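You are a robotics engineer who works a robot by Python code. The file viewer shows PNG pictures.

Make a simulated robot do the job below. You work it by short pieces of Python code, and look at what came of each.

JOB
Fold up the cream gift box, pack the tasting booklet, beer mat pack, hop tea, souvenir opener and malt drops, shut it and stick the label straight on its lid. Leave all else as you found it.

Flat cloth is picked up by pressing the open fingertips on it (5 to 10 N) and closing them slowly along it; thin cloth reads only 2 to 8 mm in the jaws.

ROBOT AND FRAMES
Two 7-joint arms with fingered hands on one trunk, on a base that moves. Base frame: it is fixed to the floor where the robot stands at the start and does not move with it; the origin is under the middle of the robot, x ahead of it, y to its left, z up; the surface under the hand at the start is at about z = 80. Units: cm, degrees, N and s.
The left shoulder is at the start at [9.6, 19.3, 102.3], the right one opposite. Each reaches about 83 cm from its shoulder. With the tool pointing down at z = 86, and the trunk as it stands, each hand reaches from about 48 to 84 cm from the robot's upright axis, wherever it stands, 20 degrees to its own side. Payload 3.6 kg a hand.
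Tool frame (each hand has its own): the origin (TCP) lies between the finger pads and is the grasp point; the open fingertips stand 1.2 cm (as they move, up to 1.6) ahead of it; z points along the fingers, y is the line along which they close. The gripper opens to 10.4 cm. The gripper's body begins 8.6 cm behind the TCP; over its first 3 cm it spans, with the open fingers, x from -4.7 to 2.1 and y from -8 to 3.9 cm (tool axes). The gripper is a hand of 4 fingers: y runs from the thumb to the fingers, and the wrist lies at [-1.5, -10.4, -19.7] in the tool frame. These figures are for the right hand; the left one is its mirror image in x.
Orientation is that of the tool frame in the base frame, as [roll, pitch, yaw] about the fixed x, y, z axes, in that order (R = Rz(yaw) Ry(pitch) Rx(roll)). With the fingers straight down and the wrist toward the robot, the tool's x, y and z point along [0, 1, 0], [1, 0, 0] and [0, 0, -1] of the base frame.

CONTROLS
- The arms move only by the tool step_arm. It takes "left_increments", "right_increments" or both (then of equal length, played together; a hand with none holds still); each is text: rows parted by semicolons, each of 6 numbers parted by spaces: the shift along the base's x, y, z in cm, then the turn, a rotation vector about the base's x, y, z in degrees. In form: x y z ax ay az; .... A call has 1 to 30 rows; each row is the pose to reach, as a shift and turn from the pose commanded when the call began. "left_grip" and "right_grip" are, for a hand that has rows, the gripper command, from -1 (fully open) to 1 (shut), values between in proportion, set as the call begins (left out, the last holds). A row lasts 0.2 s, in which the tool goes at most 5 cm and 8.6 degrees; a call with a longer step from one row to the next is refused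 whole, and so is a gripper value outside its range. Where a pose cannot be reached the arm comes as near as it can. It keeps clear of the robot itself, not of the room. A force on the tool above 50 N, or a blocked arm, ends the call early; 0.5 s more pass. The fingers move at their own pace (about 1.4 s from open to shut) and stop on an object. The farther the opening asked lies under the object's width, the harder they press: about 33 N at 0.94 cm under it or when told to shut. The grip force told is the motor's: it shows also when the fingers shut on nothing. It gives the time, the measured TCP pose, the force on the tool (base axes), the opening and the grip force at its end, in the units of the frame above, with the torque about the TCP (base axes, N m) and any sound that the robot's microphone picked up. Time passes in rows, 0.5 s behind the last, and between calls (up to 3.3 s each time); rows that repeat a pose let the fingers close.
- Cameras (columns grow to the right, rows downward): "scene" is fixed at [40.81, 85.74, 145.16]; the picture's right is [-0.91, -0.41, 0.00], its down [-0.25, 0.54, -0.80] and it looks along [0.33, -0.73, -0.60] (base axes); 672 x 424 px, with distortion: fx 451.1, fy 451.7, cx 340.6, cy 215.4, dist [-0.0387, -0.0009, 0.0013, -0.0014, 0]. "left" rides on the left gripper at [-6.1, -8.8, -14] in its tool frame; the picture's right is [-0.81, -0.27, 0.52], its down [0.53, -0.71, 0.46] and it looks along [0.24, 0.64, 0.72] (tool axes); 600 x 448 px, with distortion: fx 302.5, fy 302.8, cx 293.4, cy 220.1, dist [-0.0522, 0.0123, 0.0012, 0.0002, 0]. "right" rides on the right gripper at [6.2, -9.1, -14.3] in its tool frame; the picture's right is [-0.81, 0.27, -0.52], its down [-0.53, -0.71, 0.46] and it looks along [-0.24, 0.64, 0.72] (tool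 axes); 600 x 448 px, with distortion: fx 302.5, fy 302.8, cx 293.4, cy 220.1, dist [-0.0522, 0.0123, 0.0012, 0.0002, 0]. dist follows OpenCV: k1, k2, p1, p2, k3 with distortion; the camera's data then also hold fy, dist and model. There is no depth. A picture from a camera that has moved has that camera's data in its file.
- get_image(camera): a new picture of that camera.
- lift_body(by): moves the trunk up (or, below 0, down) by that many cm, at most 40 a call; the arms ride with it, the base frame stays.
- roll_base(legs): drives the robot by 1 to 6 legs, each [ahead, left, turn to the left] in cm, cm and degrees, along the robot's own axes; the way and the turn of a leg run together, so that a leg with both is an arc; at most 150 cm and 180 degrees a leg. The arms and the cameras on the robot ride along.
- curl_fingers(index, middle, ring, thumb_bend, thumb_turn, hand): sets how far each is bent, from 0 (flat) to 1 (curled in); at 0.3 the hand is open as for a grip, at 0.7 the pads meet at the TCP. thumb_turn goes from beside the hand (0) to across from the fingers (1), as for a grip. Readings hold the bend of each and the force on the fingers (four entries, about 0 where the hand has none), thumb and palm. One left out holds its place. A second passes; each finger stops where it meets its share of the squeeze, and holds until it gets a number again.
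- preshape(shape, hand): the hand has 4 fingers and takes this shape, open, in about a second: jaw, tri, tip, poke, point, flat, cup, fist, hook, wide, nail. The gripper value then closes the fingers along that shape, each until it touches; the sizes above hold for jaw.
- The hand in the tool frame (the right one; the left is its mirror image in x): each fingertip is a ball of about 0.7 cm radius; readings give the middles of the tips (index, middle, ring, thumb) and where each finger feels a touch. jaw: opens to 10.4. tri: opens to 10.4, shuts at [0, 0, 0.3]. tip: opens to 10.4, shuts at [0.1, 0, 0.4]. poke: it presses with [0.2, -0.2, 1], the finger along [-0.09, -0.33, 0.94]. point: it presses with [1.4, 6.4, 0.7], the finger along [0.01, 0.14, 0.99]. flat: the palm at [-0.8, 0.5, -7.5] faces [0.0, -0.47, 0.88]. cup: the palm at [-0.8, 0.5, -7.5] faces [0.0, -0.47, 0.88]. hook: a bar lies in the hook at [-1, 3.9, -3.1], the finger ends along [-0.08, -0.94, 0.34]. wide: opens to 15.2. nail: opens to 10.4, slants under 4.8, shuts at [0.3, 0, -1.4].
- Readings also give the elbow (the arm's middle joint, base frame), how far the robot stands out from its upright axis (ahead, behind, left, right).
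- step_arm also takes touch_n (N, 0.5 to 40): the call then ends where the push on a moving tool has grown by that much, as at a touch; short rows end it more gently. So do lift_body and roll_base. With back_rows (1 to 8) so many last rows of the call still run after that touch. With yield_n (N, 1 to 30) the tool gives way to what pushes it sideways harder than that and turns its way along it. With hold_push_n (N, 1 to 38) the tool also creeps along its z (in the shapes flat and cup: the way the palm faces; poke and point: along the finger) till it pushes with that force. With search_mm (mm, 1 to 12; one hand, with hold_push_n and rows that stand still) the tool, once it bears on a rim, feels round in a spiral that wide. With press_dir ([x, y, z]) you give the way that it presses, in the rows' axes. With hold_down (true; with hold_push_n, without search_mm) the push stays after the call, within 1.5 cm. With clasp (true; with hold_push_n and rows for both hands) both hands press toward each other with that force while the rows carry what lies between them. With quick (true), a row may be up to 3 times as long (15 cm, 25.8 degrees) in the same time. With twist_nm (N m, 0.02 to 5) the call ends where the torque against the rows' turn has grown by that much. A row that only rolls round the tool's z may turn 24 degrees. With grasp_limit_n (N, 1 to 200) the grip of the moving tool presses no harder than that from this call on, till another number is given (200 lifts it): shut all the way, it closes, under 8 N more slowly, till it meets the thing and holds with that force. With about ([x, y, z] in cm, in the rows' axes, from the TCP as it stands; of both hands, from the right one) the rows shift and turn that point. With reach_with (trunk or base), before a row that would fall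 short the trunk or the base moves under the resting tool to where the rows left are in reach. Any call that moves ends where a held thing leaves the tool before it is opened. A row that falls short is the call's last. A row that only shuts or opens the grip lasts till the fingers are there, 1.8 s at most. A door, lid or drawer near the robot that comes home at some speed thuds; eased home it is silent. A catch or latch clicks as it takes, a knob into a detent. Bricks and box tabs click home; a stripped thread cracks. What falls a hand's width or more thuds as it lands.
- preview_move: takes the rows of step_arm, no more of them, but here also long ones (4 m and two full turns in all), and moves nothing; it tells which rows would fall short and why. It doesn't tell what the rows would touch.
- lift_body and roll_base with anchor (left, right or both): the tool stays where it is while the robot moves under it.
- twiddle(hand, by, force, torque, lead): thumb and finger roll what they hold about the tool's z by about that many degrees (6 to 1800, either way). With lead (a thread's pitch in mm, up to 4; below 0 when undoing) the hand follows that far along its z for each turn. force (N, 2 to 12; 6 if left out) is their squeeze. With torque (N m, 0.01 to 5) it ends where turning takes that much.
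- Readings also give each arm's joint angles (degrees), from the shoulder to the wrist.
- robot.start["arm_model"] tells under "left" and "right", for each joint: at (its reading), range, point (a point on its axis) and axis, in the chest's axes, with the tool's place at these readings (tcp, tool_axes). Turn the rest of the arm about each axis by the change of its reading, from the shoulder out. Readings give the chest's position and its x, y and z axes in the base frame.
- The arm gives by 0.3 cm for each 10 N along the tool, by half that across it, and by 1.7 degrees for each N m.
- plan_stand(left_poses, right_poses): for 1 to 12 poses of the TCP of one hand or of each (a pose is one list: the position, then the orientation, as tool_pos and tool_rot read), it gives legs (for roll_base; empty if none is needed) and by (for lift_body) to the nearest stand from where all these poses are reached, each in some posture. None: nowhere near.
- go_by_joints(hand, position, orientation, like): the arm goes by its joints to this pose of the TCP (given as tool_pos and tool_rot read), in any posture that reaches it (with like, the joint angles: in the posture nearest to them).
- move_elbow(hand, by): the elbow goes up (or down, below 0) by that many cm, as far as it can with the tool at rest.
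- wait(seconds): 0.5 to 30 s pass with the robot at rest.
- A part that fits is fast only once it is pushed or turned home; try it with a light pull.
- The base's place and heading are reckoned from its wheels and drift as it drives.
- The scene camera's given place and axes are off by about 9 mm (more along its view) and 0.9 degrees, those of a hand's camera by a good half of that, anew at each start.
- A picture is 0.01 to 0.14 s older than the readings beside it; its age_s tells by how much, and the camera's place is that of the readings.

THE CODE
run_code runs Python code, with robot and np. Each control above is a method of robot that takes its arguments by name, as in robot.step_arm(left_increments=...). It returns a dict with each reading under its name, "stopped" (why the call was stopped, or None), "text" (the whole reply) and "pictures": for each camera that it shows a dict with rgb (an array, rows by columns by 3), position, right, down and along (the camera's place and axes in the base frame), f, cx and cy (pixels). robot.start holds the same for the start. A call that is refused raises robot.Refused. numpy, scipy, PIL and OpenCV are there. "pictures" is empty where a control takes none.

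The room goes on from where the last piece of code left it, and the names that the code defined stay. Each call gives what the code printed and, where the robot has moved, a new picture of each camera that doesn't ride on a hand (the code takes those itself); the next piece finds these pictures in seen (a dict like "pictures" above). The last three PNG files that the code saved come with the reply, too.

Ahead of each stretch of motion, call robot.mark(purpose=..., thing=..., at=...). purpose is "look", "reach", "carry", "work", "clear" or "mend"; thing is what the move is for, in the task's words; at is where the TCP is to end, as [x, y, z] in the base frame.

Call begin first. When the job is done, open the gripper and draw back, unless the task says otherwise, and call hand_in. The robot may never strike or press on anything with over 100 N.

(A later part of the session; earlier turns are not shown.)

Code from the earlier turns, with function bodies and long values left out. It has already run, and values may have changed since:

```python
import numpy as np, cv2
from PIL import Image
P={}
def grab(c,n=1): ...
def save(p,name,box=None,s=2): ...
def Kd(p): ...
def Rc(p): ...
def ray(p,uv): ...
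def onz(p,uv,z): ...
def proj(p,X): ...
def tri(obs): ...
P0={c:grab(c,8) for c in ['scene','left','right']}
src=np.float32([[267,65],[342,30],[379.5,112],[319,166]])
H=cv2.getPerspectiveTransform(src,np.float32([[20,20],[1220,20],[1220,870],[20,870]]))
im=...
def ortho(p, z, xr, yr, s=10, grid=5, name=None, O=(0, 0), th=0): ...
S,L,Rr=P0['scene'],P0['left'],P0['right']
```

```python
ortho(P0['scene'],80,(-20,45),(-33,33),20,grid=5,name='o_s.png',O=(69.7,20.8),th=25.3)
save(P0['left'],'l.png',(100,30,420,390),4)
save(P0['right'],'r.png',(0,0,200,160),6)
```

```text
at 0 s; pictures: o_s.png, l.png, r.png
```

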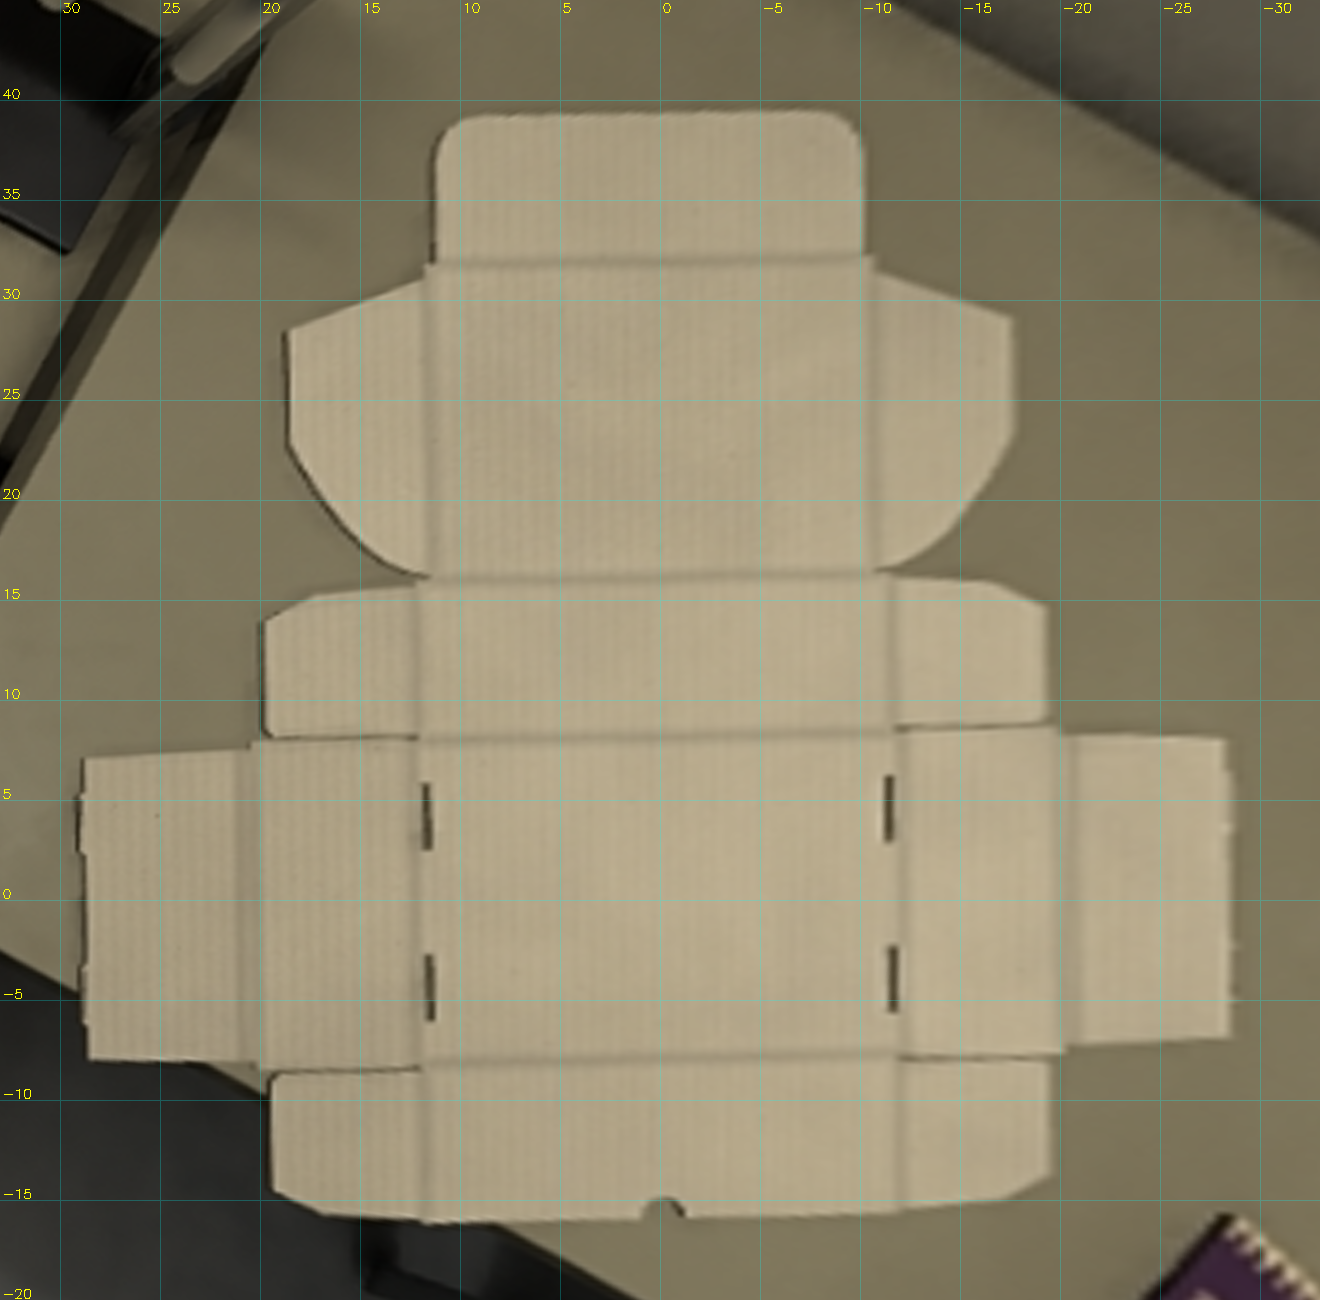

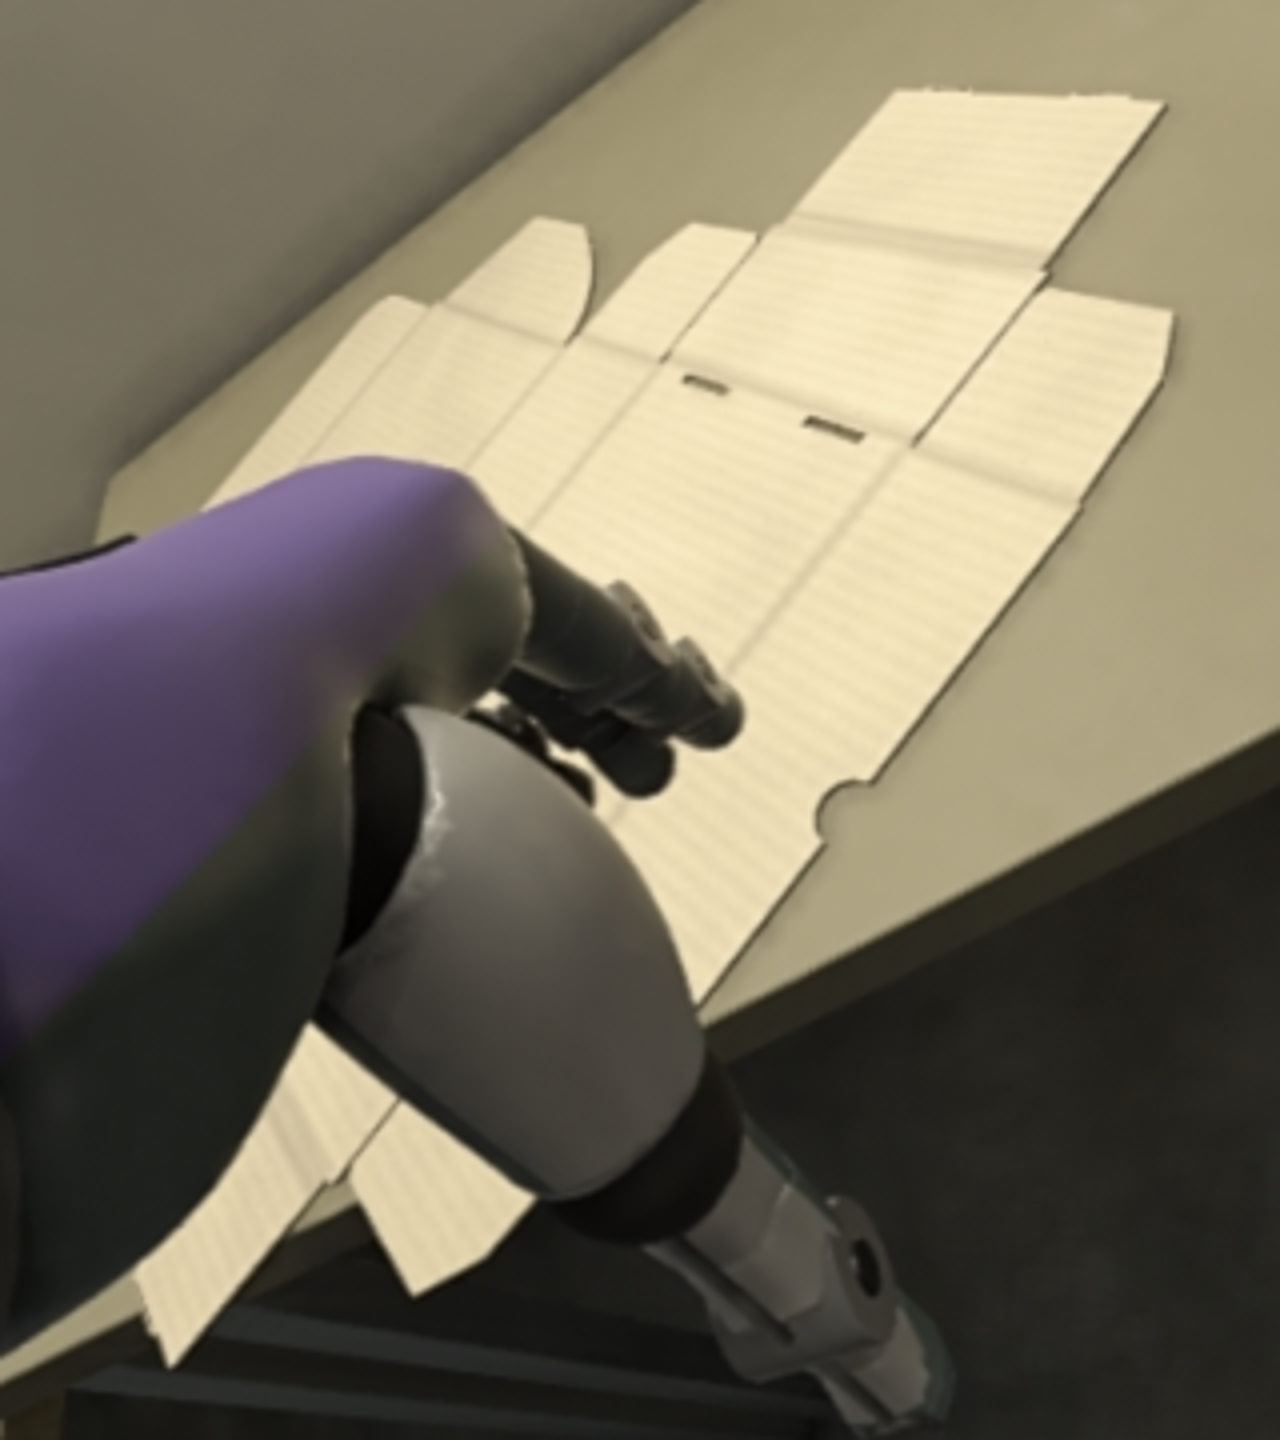

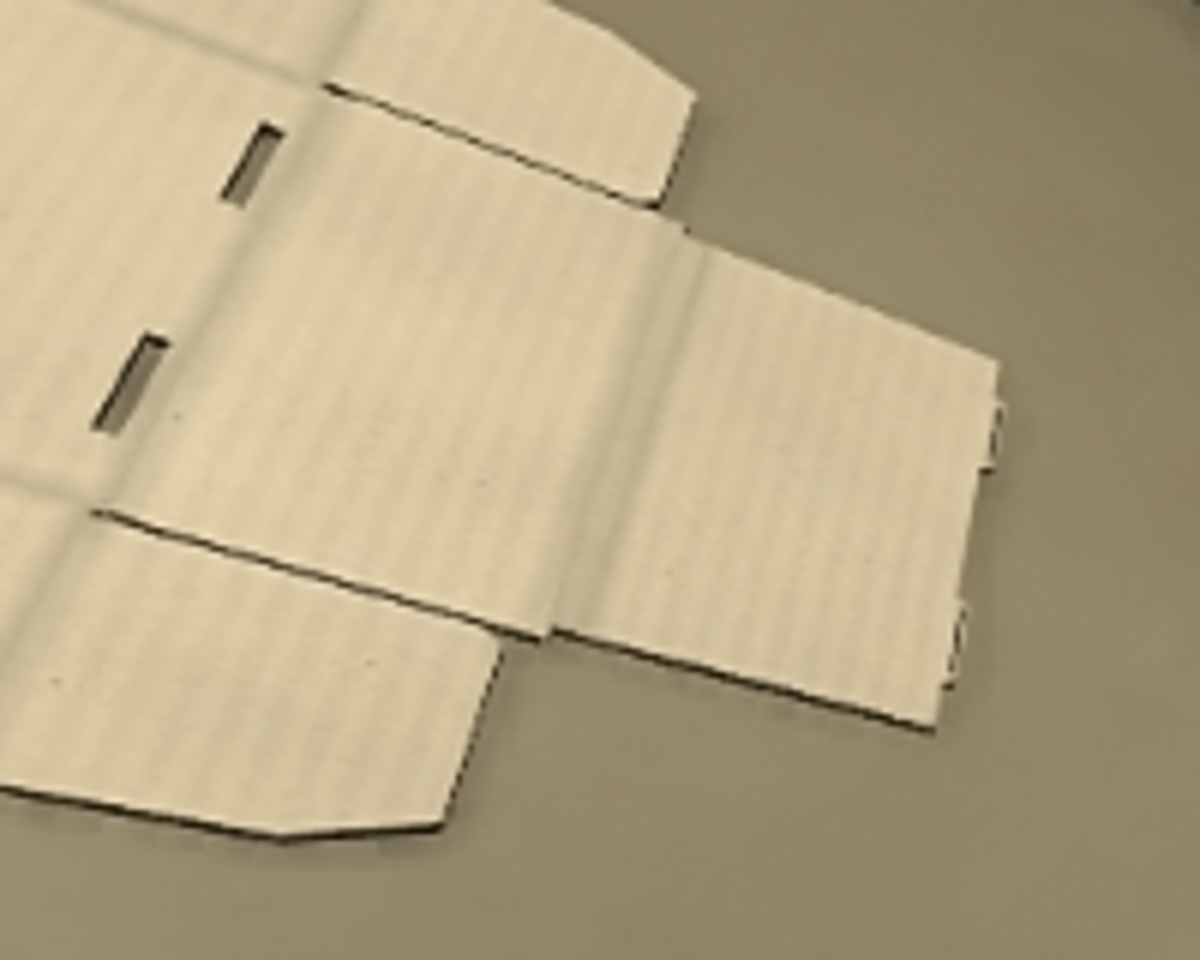

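```python
ortho(P0['left'],79.3,(-20,45),(-33,33),20,grid=0,name='o_l.png',O=(69.7,20.8),th=25.3)
ortho(P0['right'],79.3,(-20,20),(-33,0),20,grid=0,name='o_r.png',O=(69.7,20.8),th=25.3)
save(P0['scene'],'s.png',(430,20,550,240),6)
```

```text
at 0 s; pictures: o_l.png, o_r.png, s.png
```

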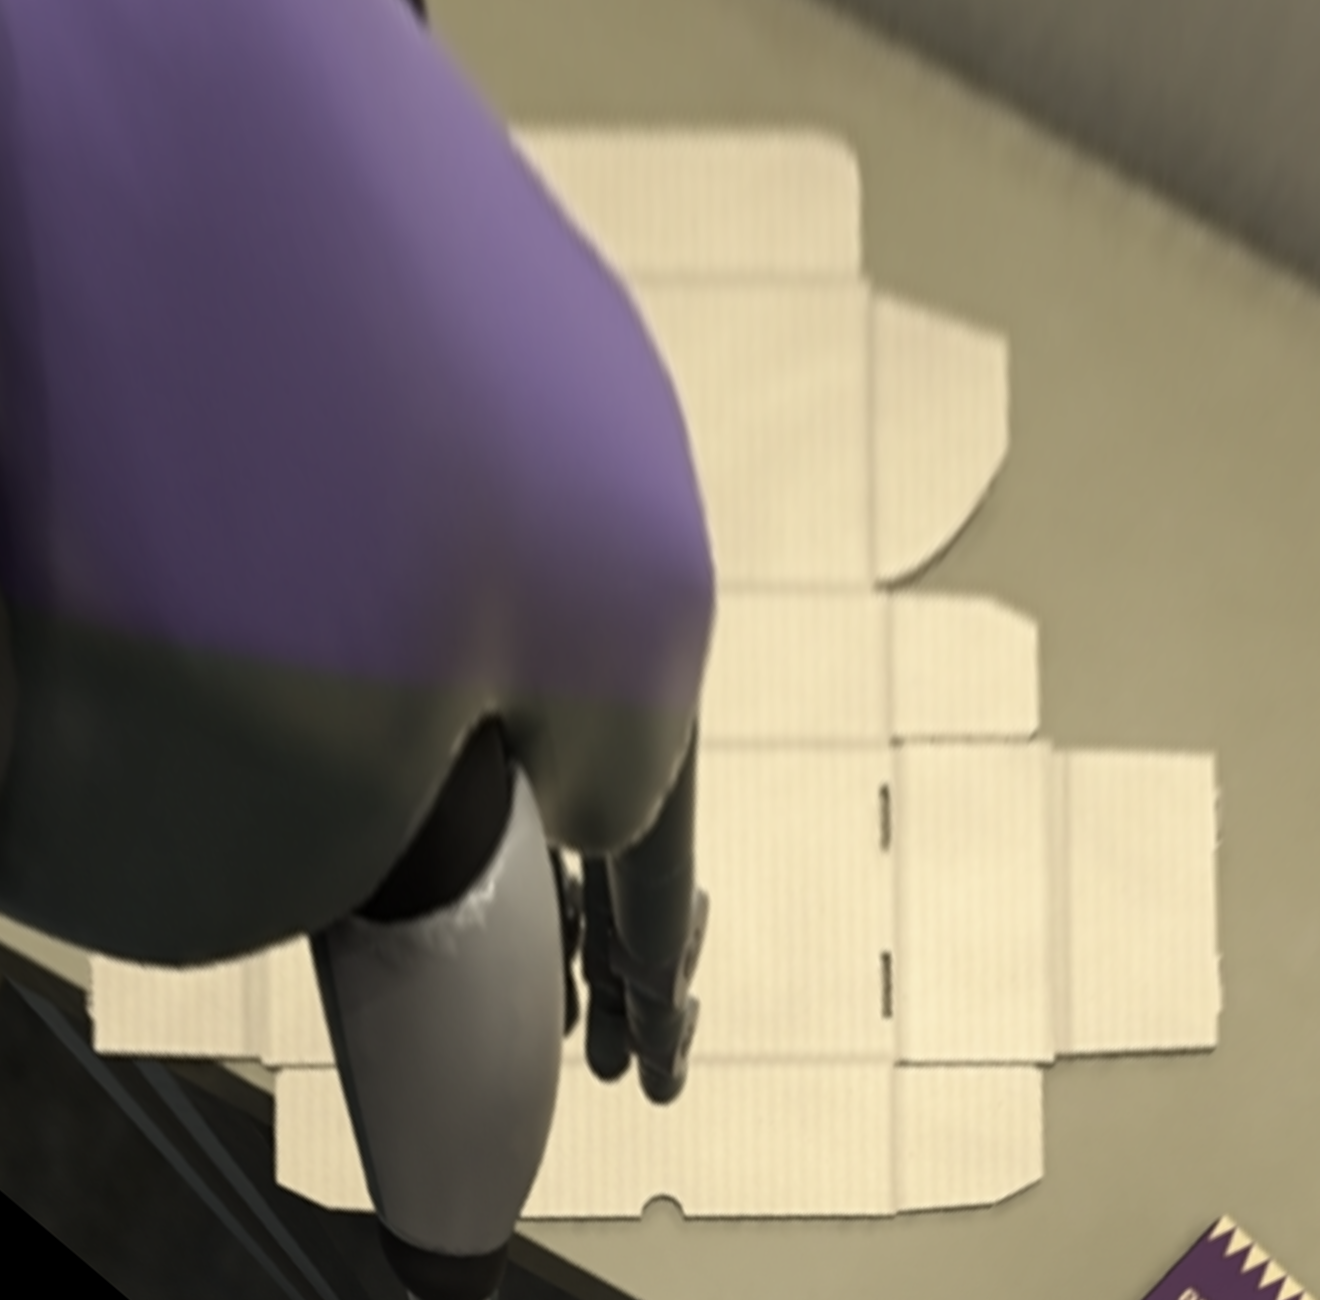

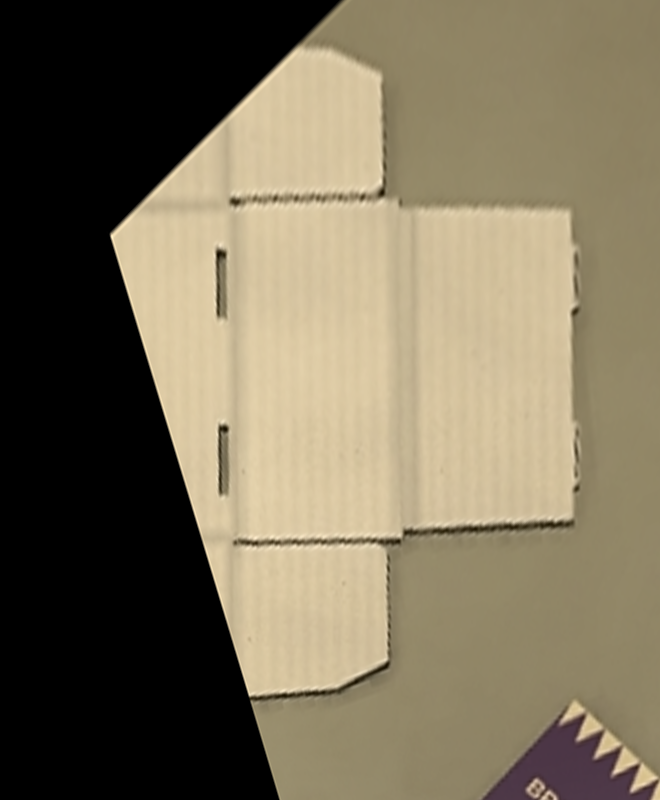

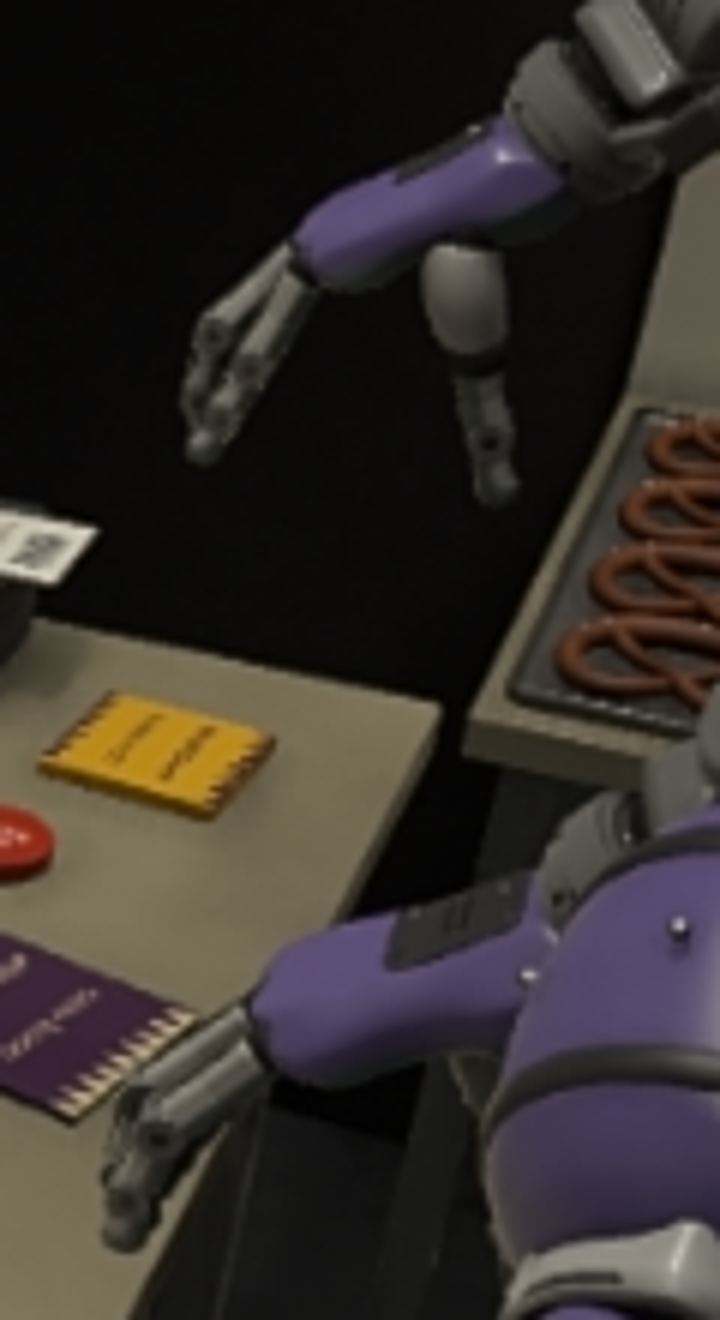

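```python
from scipy.spatial.transform import Rotation as Rot
from scipy.optimize import least_squares
def unortho(p,col,row,z,x1,y1,s,O=(0,0),th=0):
    X=x1-row/s;Y=y1-col/s;c,sn=np.cos(np.radians(th)),np.sin(np.radians(th))
    return proj(p,[O[0]+c*X-sn*Y,O[1]+sn*X+c*Y,z])[0]
us=lambda c,r:unortho(S,c,r,80,45,33,20,(69.7,20.8),25.3)
ul=lambda c,r:unortho(L,c,r,79.3,45,33,20,(69.7,20.8),25.3)
ur=lambda c,r:unortho(Rr,c,r,79.3,20,0,20,(69.7,20.8),25.3)
us2=lambda c,r:unortho(S,c,r,80,115,70,10)
ul2=lambda c,r:unortho(L,c,r,80,115,70,10)
ur2=lambda c,r:unortho(Rr,c,r,80,115,70,10)
F={
'lidR':dict(s=us(873,256),l=ul(868,277)),
'wingR1':dict(s=us(1013,317),l=ul(1006,337)),
'wingR2':dict(s=us(1016,435),l=ul(1009,445)),
'wingR0':dict(s=us(875,570),l=ul(877,583)),
'earBR1':dict(s=us(1046,606),l=ul(1037,622),r=ur(381,74)),
'earBR2':dict(s=us(995,583),l=ul(988,597),r=ur(330,48)),
'slotBR':dict(s=us(889,808),l=ul(885,818),r=ur(222,284)),
'slotFR':dict(s=us(893,979),l=ul(887,985),r=ur(224,460)),
'inRB':dict(s=us(1226,739),l=ul(1214,753),r=ur(570,210)),
'inRF':dict(s=us(1230,1037),l=ul(1216,1046),r=ur(573,519)),
'sideRF':dict(s=us(1063,1052),l=ul(1054,1061),r=ur(401,538)),
'sideRB':dict(s=us(1057,726),l=ul(1051,741),r=ur(399,200)),
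'earFR1':dict(s=us(1051,1175),l=ul(1043,1177),r=ur(387,661)),
'earFR2':dict(s=us(1003,1198),l=ul(994,1203),r=ur(337,687)),
'baseBR':dict(s=us(897,729),l=ul(892,740),r=ur(231,202)),
'baseFR':dict(s=us(900,1057),l=ul(897,1061),r=ur(234,541)),
'notchL':dict(s=us(642,1217),l=ul(641,1217)),
'notchR':dict(s=us(685,1216),l=ul(684,1216)),
'inLF':dict(s=us(89,1059),l=ul(96,1051)),
'earFL1':dict(s=us(273,1190),l=ul(277,1184)),
'earFL2':dict(s=us(320,1213),l=ul(330,1207)),
'bookA':dict(s=np.array([320+722/7,80+647/7])-.5,l=np.array([1087,27])/2-.25,r=np.array([402,449])/2-.25),
'bookB':dict(s=np.array([320+567/7,80+757/7])-.5,l=np.array([895,115])/2-.25,r=np.array([295,334])/2-.25),
'bookC':dict(s=np.array([320+853/7,80+882/7])-.5,l=np.array([966,243])/2-.25,r=np.array([103,431])/2-.25),
'cardTR':dict(s=np.array([684,59])/2-.25,r=np.array([1017,209])/2-.25),
'cardBL':dict(s=np.array([639,331])/2-.25,r=np.array([461,184])/2-.25),
'tin':dict(s=np.array([320+763/7,80+552/7])-.5,r=np.array([495,495])/2-.25),
'slotBL':dict(s=us(427,816)),'slotFL':dict(s=us(430,988)),
}
st=robot.start
def Rt(rpy): return Rot.from_euler('xyz',rpy,degrees=True).as_matrix()
def tipw(r,h,i): return np.array(r[h+'_tool_pos'])+Rt(r[h+'_tool_rot'])@np.array(r[h+'_fingertips'][i])
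for h in ['left','right']:
    for i in range(4):
        X=tipw(st,h,i); print(h,i,X.round(2),((proj(S,X)[0]+.5-[430,20])*6).round(0), (proj(P0[h],X)[0]*2+.5).round(0))
save(P0['right'],'r.png',(230,150,380,410),5)
save(P0['left'],'l.png',(200,150,380,410),5)
```

```text
left 0 [48.8  11.65 92.37] [ 181. 1181.] [559. 414.]
left 1 [48.96 13.38 92.34] [ 164. 1210.] [520. 437.]
left 2 [49.02 15.08 92.81] [ 152. 1227.] [475. 455.]
left 3 [37.17 12.33 92.51] [ 545. 1282.] [655. 773.]
right 0 [ 56.63 -27.42 102.01] [232. 450.] [614. 414.]
right 1 [ 56.75 -29.19 101.94] [237. 436.] [652. 439.]
right 2 [ 56.72 -30.9  102.26] [247. 416.] [693. 460.]
right 3 [ 44.95 -28.07 102.1 ] [518. 489.] [516. 766.]
at 0 s; pictures: r.png, l.png
```

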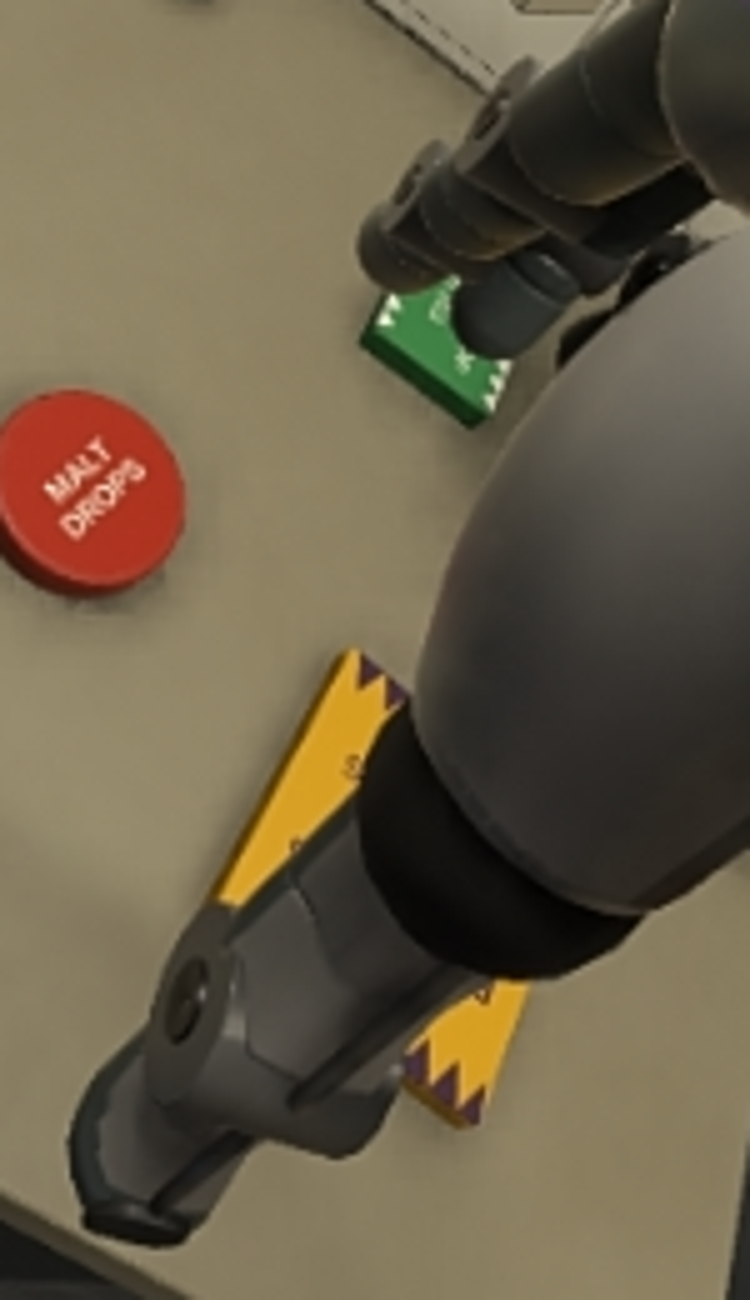

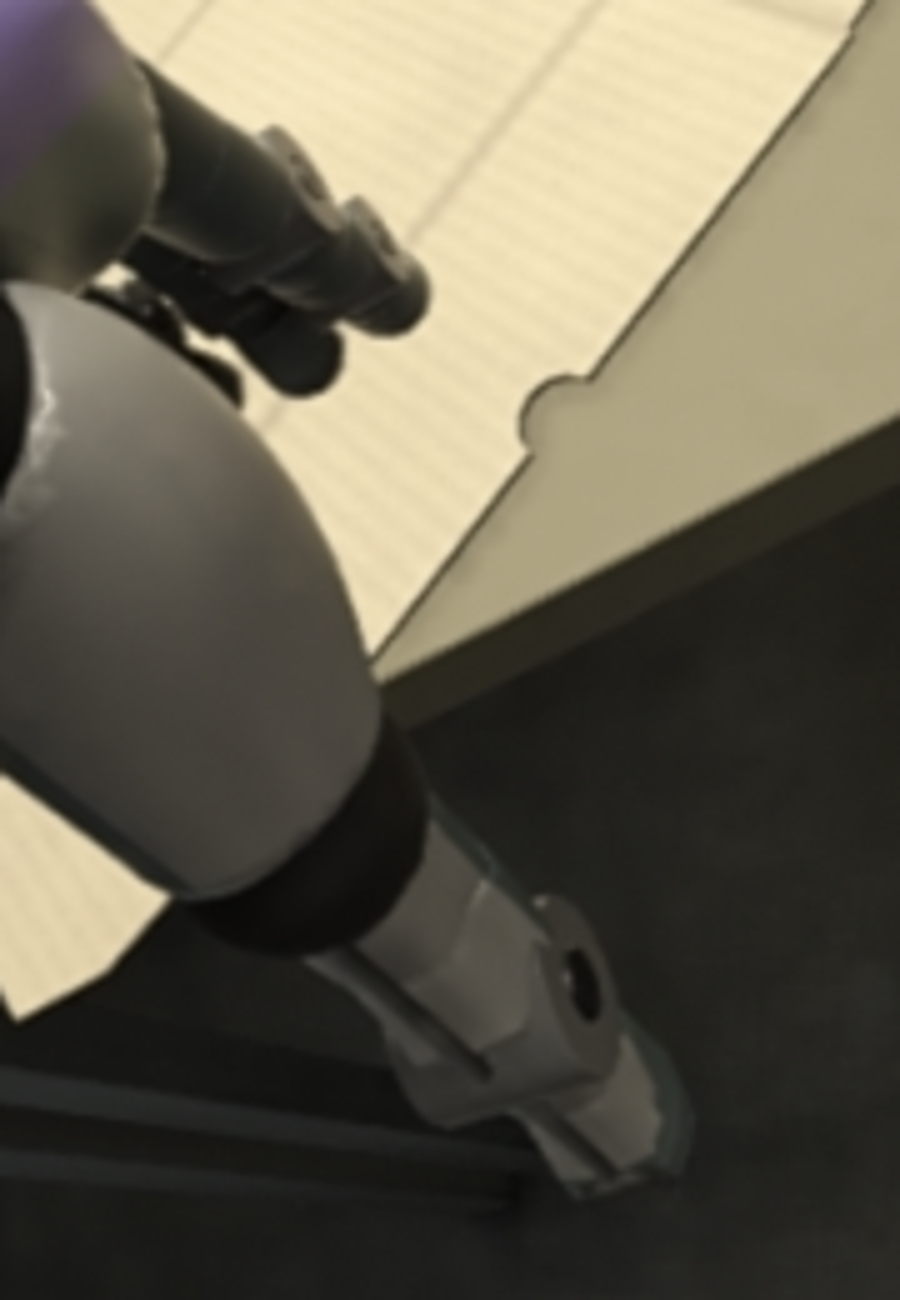

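```python
def corr(p,d):
    # d: rotvec (deg, camera axes), shift (cm, camera axes)
    q=dict(p);R=Rc(p);R2=Rot.from_rotvec(d[:3],degrees=True).as_matrix().T@R
    q['right'],q['down'],q['along']=R2;q['position']=np.array(p['position'])+np.array(d[3:])@R
    return q
cr=lambda x0,y0,s,c,r:np.array([x0+c/s-.5,y0+r/s-.5])
ANC=[('s',S,tipw(st,'right',0),cr(430,20,6,203,447),1.),('s',S,tipw(st,'right',3),cr(430,20,6,494,487),1.),('s',S,tipw(st,'left',2),cr(430,20,6,123,1228),1.),
('r',Rr,tipw(st,'right',0),cr(230,150,5,402,250),1.5),('r',Rr,tipw(st,'right',1),cr(230,150,5,497,314),1.5),('r',Rr,tipw(st,'right',3),cr(230,150,5,140,1170),3),
('l',L,tipw(st,'left',0),cr(200,150,5,387,292),1.5),('l',L,tipw(st,'left',1),cr(200,150,5,300,352),1.5),('l',L,tipw(st,'left',3),cr(200,150,5,615,1125),3)]
names=[k for k in F if len(F[k])>1]
cam0={'s':S,'l':L,'r':Rr}
X0=np.array([tri([(cam0[c],F[k][c]) for c in F[k]])[0] for k in names])
def res(x):
    D={c:x[6*i:6*i+6] for i,c in enumerate('slr')};C={c:corr(cam0[c],D[c]) for c in D}
    X=x[18:].reshape(-1,3);r=[]
    for k,Xk in zip(names,X):
        for c in F[k]: r+=list((proj(C[c],Xk)[0]-F[k][c])/0.5)
    for c,p,Xa,uv,sg in ANC: r+=list((proj(corr(p,D[c]),Xa)[0]-uv)/sg)
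    r+=list(D['s']/[.6,.6,.6,.5,.5,.9])+list(D['l']/[.35,.35,.35,.3,.3,.5])+list(D['r']/[.35,.35,.35,.3,.3,.5])
    zb=[X[names.index(k)][2] for k in ['slotBR','slotFR','baseBR','baseFR']];r+=list((np.array(zb)-np.mean(zb))/0.05)
    zb=[X[names.index(k)][2] for k in ['bookA','bookB','bookC']];r+=list((np.array(zb)-np.mean(zb))/0.05)
    return np.array(r)
sol=least_squares(res,np.r_[np.zeros(18),X0.ravel()],loss='soft_l1')
DC={c:sol.x[6*i:6*i+6] for i,c in enumerate(['scene','left','right'])}
print({k:v.round(2) for k,v in DC.items()},sol.cost)
XF=dict(zip(names,sol.x[18:].reshape(-1,3)))
for k in names: print(k,XF[k].round(2))
Sc=corr(S,DC['scene'])
zb=XF['slotBR'][2]
for k in ['slotBL','slotFL']: XF[k]=onz(Sc,F[k]['s'],zb)[0];print(k,XF[k].round(2))
print(res(sol.x)[-43:].round(1))
```

```text
{'scene': array([0.13, 0.51, 0.1 , 0.05, 0.13, 0.87]), 'left': array([ 0.15,  0.12, -0.35,  0.12, -0.06, -1.52]), 'right': array([-0.1 , -0.62, -0.07,  0.03,  0.44,  0.56])} 15.340742101524757
lidR [102.13  24.36  80.17]
wingR1 [102.35  16.77  80.2 ]
wingR2 [97.07 14.25 80.35]
wingR0 [88.38 17.38 80.06]
earBR1 [90.07  9.21 80.17]
earBR2 [90.1  11.96 80.18]
slotBR [77.85 11.9  80.11]
slotFR [70.26  8.17 80.11]
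inRB [87.99 -1.77 80.18]
inRF [74.75 -8.26 80.15]
sideRF [70.54 -1.14 80.08]
sideRB [85.13  5.95 80.05]
earFR1 [64.84 -3.13 80.19]
earFR2 [62.73 -1.47 80.1 ]
baseBR [81.58 13.22 80.1 ]
baseFR [66.97  6.07 80.11]
notchL [54.33 14.37 80.01]
notchR [55.3  12.43 80.02]
inLF [49.93 42.64 80.03]
earFL1 [47.85 31.61 80.03]
earFL2 [47.97 28.82 79.89]
bookA [ 63.6  -22.07  80.31]
bookB [ 66.84 -12.11  80.3 ]
bookC [55.01 -8.39 80.29]
cardTR [103.15 -56.   106.43]
cardBL [ 91.01 -13.24  80.44]
tin [ 63.83 -28.92  81.06]
slotBL [67.88 32.56 80.11]
slotFL [60.22 28.81 80.11]
[ 1.   0.2  0.4  0.1  1.6  0.1 -0.1  0.   0.4  0.1  0.3 -1.5  0.8  0.7
  0.2 -0.1 -0.8 -0.8  0.2  0.9  0.2  0.1  0.3  1.   0.4  0.4 -1.   0.4
 -0.2 -3.  -0.3 -1.8 -0.2  0.1  1.5  1.1 -0.   0.1 -0.1  0.   0.2  0.
 -0.2]
at 0 s; pictures: none, as the robot has not moved
```

```python
AM=robot.start['arm_model']
def fk(h,q,full=False):
    m=AM[h];T=np.eye(4);pts=[]
    for i in range(7):
        a=np.array(m['axis'][i]);a=a/np.linalg.norm(a);p=np.array(m['point'][i])
        pts.append(T[:3,:3]@p+T[:3,3])
        R=Rot.from_rotvec(a*np.radians(q[i]-m['at'][i])).as_matrix()
        Ti=np.eye(4);Ti[:3,:3]=R;Ti[:3,3]=p-R@p;T=T@Ti
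    pos=T[:3,:3]@m['tcp']+T[:3,3];R=T[:3,:3]@np.array(m['tool_axes']).T
    return (pos,R,np.array(pts)) if full else (pos,R)
def ik(h,pos,R,cp,cR,q0=None,n=1):
    m=AM[h];lo,hi=np.array(m['range']).T;p=cR.T@(np.array(pos)-cp);Rr_=cR.T@R
    best=None;rng=np.random.default_rng(0)
    for k in range(n):
        q=np.clip(q0 if (q0 is not None and k==0) else lo+(hi-lo)*rng.uniform(.2,.8,7),lo+1,hi-1)
        def f(q):
            a,b=fk(h,q);return np.r_[a-p,Rot.from_matrix(b@Rr_.T).as_rotvec(degrees=True)*.3,0.3*((q-(lo+hi)/2)/((hi-lo)/2))**3]
        s=least_squares(f,q,bounds=(lo,hi),max_nfev=60)
        if best is None or s.cost<best.cost: best=s
    return best.x,np.linalg.norm(best.fun[:6]),np.min(np.minimum(best.x-lo,hi-best.x))
RD=Rt([180,0,90])
def Rz(a): return Rot.from_euler('z',a,degrees=True).as_matrix()
def Ry(a): return Rot.from_euler('y',a,degrees=True).as_matrix()
def Rx(a): return Rot.from_euler('x',a,degrees=True).as_matrix()
cp=np.array(st['chest position']);cR=np.array(st['chest axes']).T
for h in ['left','right']:
    pos,R,pts=fk(h,AM[h]['at'],True);print(h,(cR@pts.T).T.round(1)+cp.round(1),((pts-pos)@R).round(1)[-3:])
D=64
tests={'front':([-15,4,0],0),'frontYaw':([-15,8,0],-30),'base':([0,4,0],-30),'baseSide':([0,4,0],-80),'backEar':([12,20,0],-90),'sideFlap':([0,28,0],-90),'sideTop':([0,12,10],-90),'lidTop':([10,4,30],0),'wing':([8,16,16],-45)}
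for dz in [0,12,24]:
    print('dz',dz)
    for k,(p,yaw) in tests.items():
        q,e,mg=ik('left',np.array(p)+[D,0,80],Rz(yaw)@RD,cp+[0,0,dz],cR,np.array([60,60,-40,100,0,-40,0.]),2)
        el=cR@fk('left',q,True)[2][3]+cp+[0,0,dz]
        print('  ',k,q.round(0),round(e,2),round(mg),el.round(0))
```

```text
left [[  9.8  12.5 102.3]
 [  9.8  19.3 102.3]
 [ 16.4  25.8 100.9]
 [ 33.6  39.4  99. ]
 [ 35.3  31.2 103.9]
 [ 32.9  13.8 112.5]
 [ 36.2  13.8 108.1]] [[ 18.9  -8.  -11.1]
 [  1.5 -10.4 -19.7]
 [  1.5  -7.1 -15.3]]
right [[  9.8 -12.5 102.3]
 [  9.8 -19.3 102.3]
 [ 11.  -27.3 106.9]
 [ 16.5 -45.3 118.4]
 [ 25.1 -41.6 120.6]
 [ 40.5 -29.6 122. ]
 [ 43.8 -29.6 117.6]] [[-13.6 -25.8 -18.3]
 [ -1.5 -10.4 -19.7]
 [ -1.5  -7.1 -15.3]]
dz 0
   front [125.  34. -93. 127.  49. -90.  94.] 0.0 17 [ 37.  34. 101.]
   frontYaw [109.  50. -75. 128.  55. -72.  48.] 0.0 16 [31. 42. 96.]
   base [110.  30. -70.  89.  59. -67.  27.] 0.0 48 [37. 32. 95.]
   baseSide [111.  23. -64.  63.  94. -74. -46.] 0.0 41 [39. 29. 96.]
   backEar [121.  14. -52.  11.  89. -81. -95.] 5.15 9 [ 41.  24. 101.]
   sideFlap [122.  36. -84.  35. -57.  90.  89.] 0.01 25 [ 37.  35. 101.]
   sideTop [131.  28. -82.  53. -60.  84. 116.] 0.0 31 [ 38.  32. 105.]
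   lidTop [151.  -8. -64.  12.  61. -81.  19.] 1.01 10 [ 37.  12. 116.]
   wing [129.  24. -59.  45.  84. -81. -26.] 0.0 34 [ 39.  30. 105.]
dz 12
   front [ 99.  34. -89. 120.  26. -87.  88.] 0.0 24 [ 34.  34. 101.]
   frontYaw [ 85.  47. -70. 121.  36. -65.  43.] 0.0 23 [ 28.  40. 100.]
   base [ 95.  26. -67.  82.  47. -58.  23.] 0.0 49 [ 35.  31. 100.]
   baseSide [ 99.  18. -61.  54.  88. -67. -57.] 0.0 41 [ 37.  27. 102.]
   backEar [ 112.   14.  -70.   11.  108.  -68. -102.] 6.12 9 [ 40.  24. 107.]
   sideFlap [110.  25. -76.  13. -64.  86.  73.] 0.28 11 [ 38.  30. 107.]
   sideTop [118.  29. -81.  54. -64.  75. 110.] 0.0 40 [ 38.  32. 110.]
   lidTop [135.   7. -69.  45.  58. -81.  36.] 0.0 30 [ 41.  20. 120.]
   wing [115.  28. -58.  54.  81. -70. -26.] 0.0 45 [ 38.  32. 110.]
dz 24
   front [ 58.  23. -57. 104.  -1. -76.  60.] 0.0 39 [22. 29. 99.]
   frontYaw [ 62.  38. -58. 105.  24. -54.  30.] 0.0 39 [ 22.  36. 103.]
   base [ 83.  19. -64.  65.  41. -44.  14.] 0.0 42 [ 33.  27. 106.]
   baseSide [ 98.   4. -74.  17. -72.  57.  95.] 0.07 15 [ 38.  18. 112.]
   backEar [ 101.   12.  -66.   11.  105.  -54. -108.] 8.57 9 [ 38.  23. 114.]
   sideFlap [  98.   22.  -61.   11.  104.  -72. -115.] 2.72 9 [ 37.  28. 113.]
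   sideTop [106.  22. -78.  41. -68.  70.  97.] 0.0 39 [ 38.  29. 116.]
   lidTop [122.  12. -72.  56.  52. -74.  44.] 0.0 35 [ 41.  23. 125.]
   wing [102.  24. -53.  48.  76. -61. -34.] 0.0 46 [ 37.  30. 116.]
at 0 s; pictures: none, as the robot has not moved
```

```python
Bc=np.array([69.05,20.36,80.0]);Bth=26.2
def W(u,v=None,w=None):
    p=np.array([u,v,w],float) if v is not None else np.array(u,float)
    return Bc+p@Rz(Bth).T
def Bx(X): return (np.array(X,float)-Bc)@Rz(Bth)
def RB(yaw=0,pitch=0,roll=0): return Rz(Bth+yaw)@Ry(-pitch)@Rx(roll)@RD
ST=robot.start
def upd(r):
    global ST
    ST=r;return r
def pose(h): return np.array(ST[h+'_tool_pos'],float),Rt(ST[h+'_tool_rot'])
def show(hs=('left','right')):
    r=ST;print('t',r['time_s'],'stopped:',r['stopped'],[l for l in r['text'].split('\n') if not l.startswith(('left_','right_','time_s','trunk','robot x','stands','chest'))])
    for h in hs:
        print(h,'B',Bx(r[h+'_tool_pos']).round(2),'rot',r[h+'_tool_rot'],'F(B)',(np.array(r[h+'_force'])@Rz(Bth)).round(1),'w',r[h+'_gripper_width'],'ff',r[h+'_finger forces'],'q',np.round(r[h+'_joint angles']).astype(int).tolist())
        print('   tips B',[Bx(tipw(r,h,i)).round(2).tolist() for i in range(4)])
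def cam(c,n=2): return corr(grab(c,n),DC[c])
goal=W(-60,0,0)
robot.mark(purpose='reach',thing='cream gift box',at=W(2.5,-4,1).tolist())
upd(robot.lift_body(by=14))
x,y,hd=ST['robot x, y, heading']
d=goal[:2]-[x,y];a=np.radians(Bth-hd)
# constant body twist that ends at the goal
V=np.array([[np.sin(a),-(1-np.cos(a))],[1-np.cos(a),np.sin(a)]])/a
leg=np.linalg.solve(V,Rz(-hd)[:2,:2]@d);print(leg)
upd(robot.roll_base(legs=[[float(leg[0]),float(leg[1]),float(Bth-hd)]]))
print(ST['text']);print(goal)
P1={c:grab(c,3) for c in ['scene','left','right']}
save(P1['left'],'l.png');save(P1['right'],'r.png')
```

```text
[13.40046326 -9.26811903]
time_s: 4.3
left_tool_pos: [48.71, 23.83, 106.72]
left_tool_rot: [-179.8, -0.1, 115.7]
left_force: [0.2, -0.1, -0.2]
left_wrist_torque: [0.01, -0.04, 0.01]
left_gripper_width: 10.35
left_grasp_force: 0.0
left_shape: jaw
left_bend: [0.3, 0.3, 0.3, 0.3, 0.97]
left_finger forces: [0.0, 0.0, 0.0, 0.0, 0.0, 0.0]
left_fingertips: [[-0.64, 5.75, 0.36], [1.09, 5.91, 0.39], [2.79, 5.97, -0.08], [0.04, -5.88, 0.22]]
left_joint angles: [105.4, 42.4, -48.8, 135.6, 65.1, -115.2, 74.3]
left_elbow: [27.03, 42.83, 111.89]
right_tool_pos: [73.11, -9.22, 116.25]
right_tool_rot: [179.9, 0.0, 115.5]
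right_force: [-0.2, 0.6, -0.5]
right_wrist_torque: [0.0, 0.0, 0.0]
right_gripper_width: 10.34
right_grasp_force: 0.1
right_shape: jaw
right_bend: [0.3, 0.3, 0.3, 0.3, 0.97]
right_finger forces: [0.0, 0.0, 0.1, 0.1, 0.0, 0.1]
right_fingertips: [[0.65, 5.8, 0.28], [-1.12, 5.92, 0.35], [-2.83, 5.89, 0.03], [0.02, -5.88, 0.21]]
right_joint angles: [13.8, 126.7, 32.1, 107.7, 104.9, -59.8, 39.2]
right_elbow: [47.22, -38.5, 133.95]
trunk travel left (down, up): [-38.9, 14.7]
robot x, y, heading: [15.15, -5.78, 25.7]
stands out: [58.4, 26.1, 46.2, 51.2]
chest position: [20.05, -3.47, 116.57]
chest axes: [[0.7882, 0.3768, -0.4866], [-0.4312, 0.9023, 0.0002], [0.4391, 0.2097, 0.8736]]
[15.21449782 -6.13035117 80.        ]
at 4 s; pictures: scene, l.png, r.png
```

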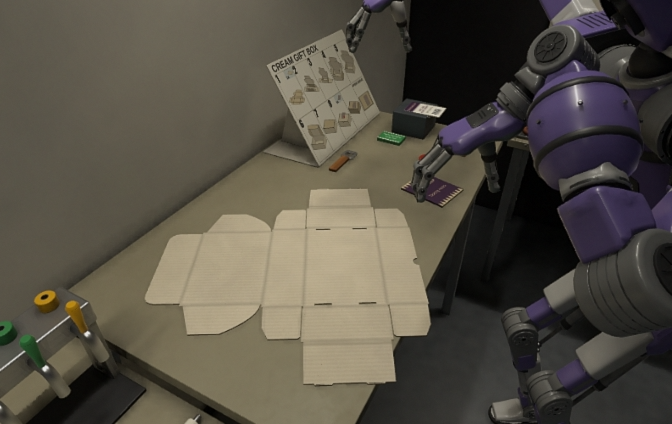

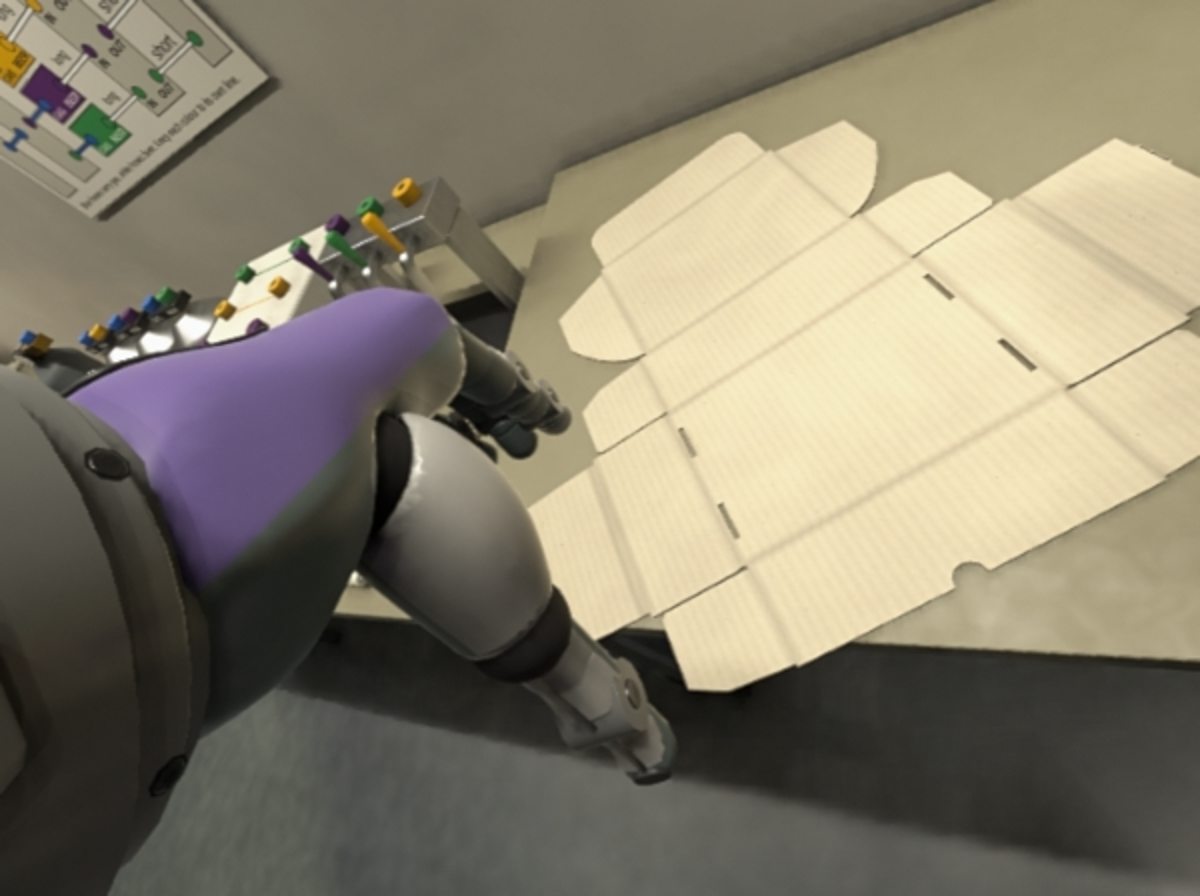

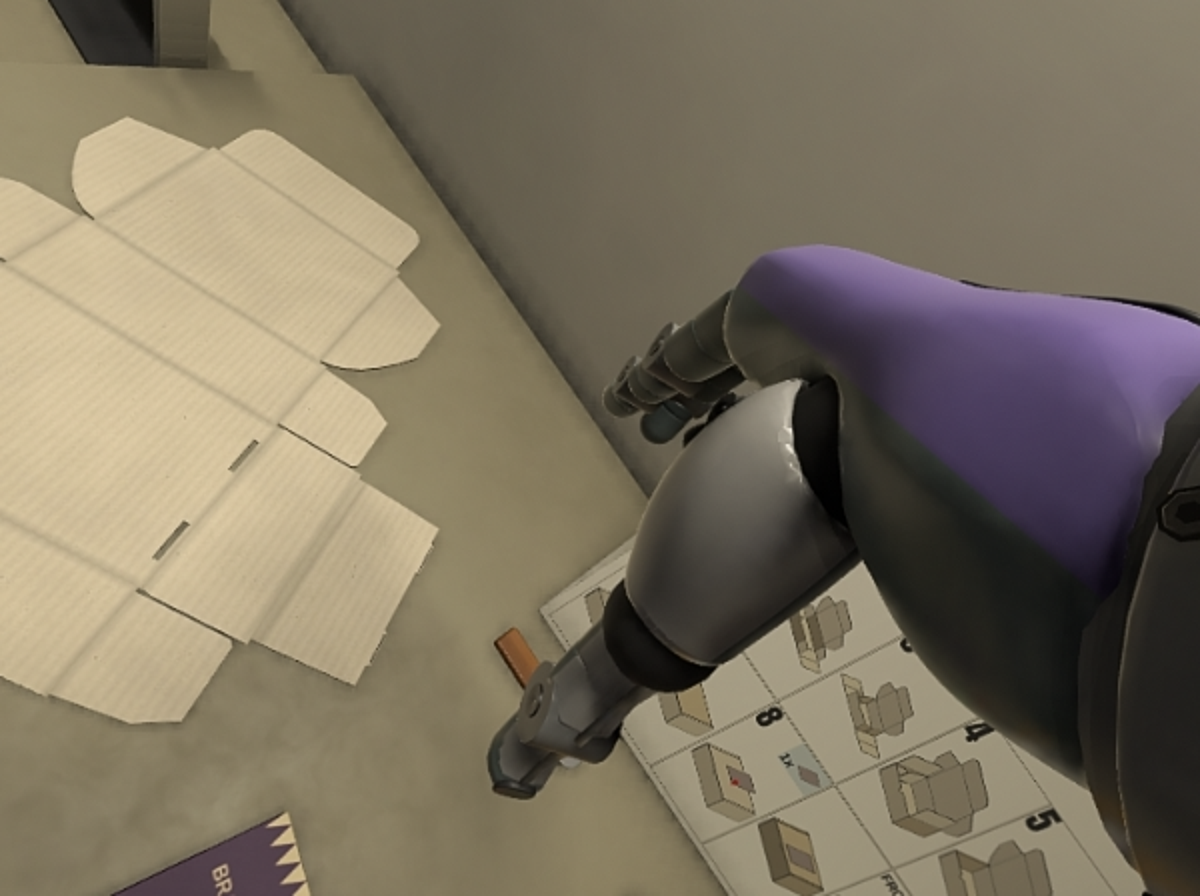

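```python
L1=corr(P1['left'],DC['left']);R1=corr(P1['right'],DC['right'])
ortho(L1,80.1,(-20,42),(-32,32),20,grid=5,name='o_l.png',O=Bc[:2],th=Bth)
ortho(R1,80.1,(-20,42),(-32,32),20,grid=5,name='o_r.png',O=Bc[:2],th=Bth)
im=Image.fromarray(P1['right']['rgb']).crop((310,280,570,448)).resize((1300,840),Image.BICUBIC).rotate(55,Image.BICUBIC,expand=True); im.save('card_r.png')
```

```text
at 4 s; pictures: o_l.png, o_r.png, card_r.png
```

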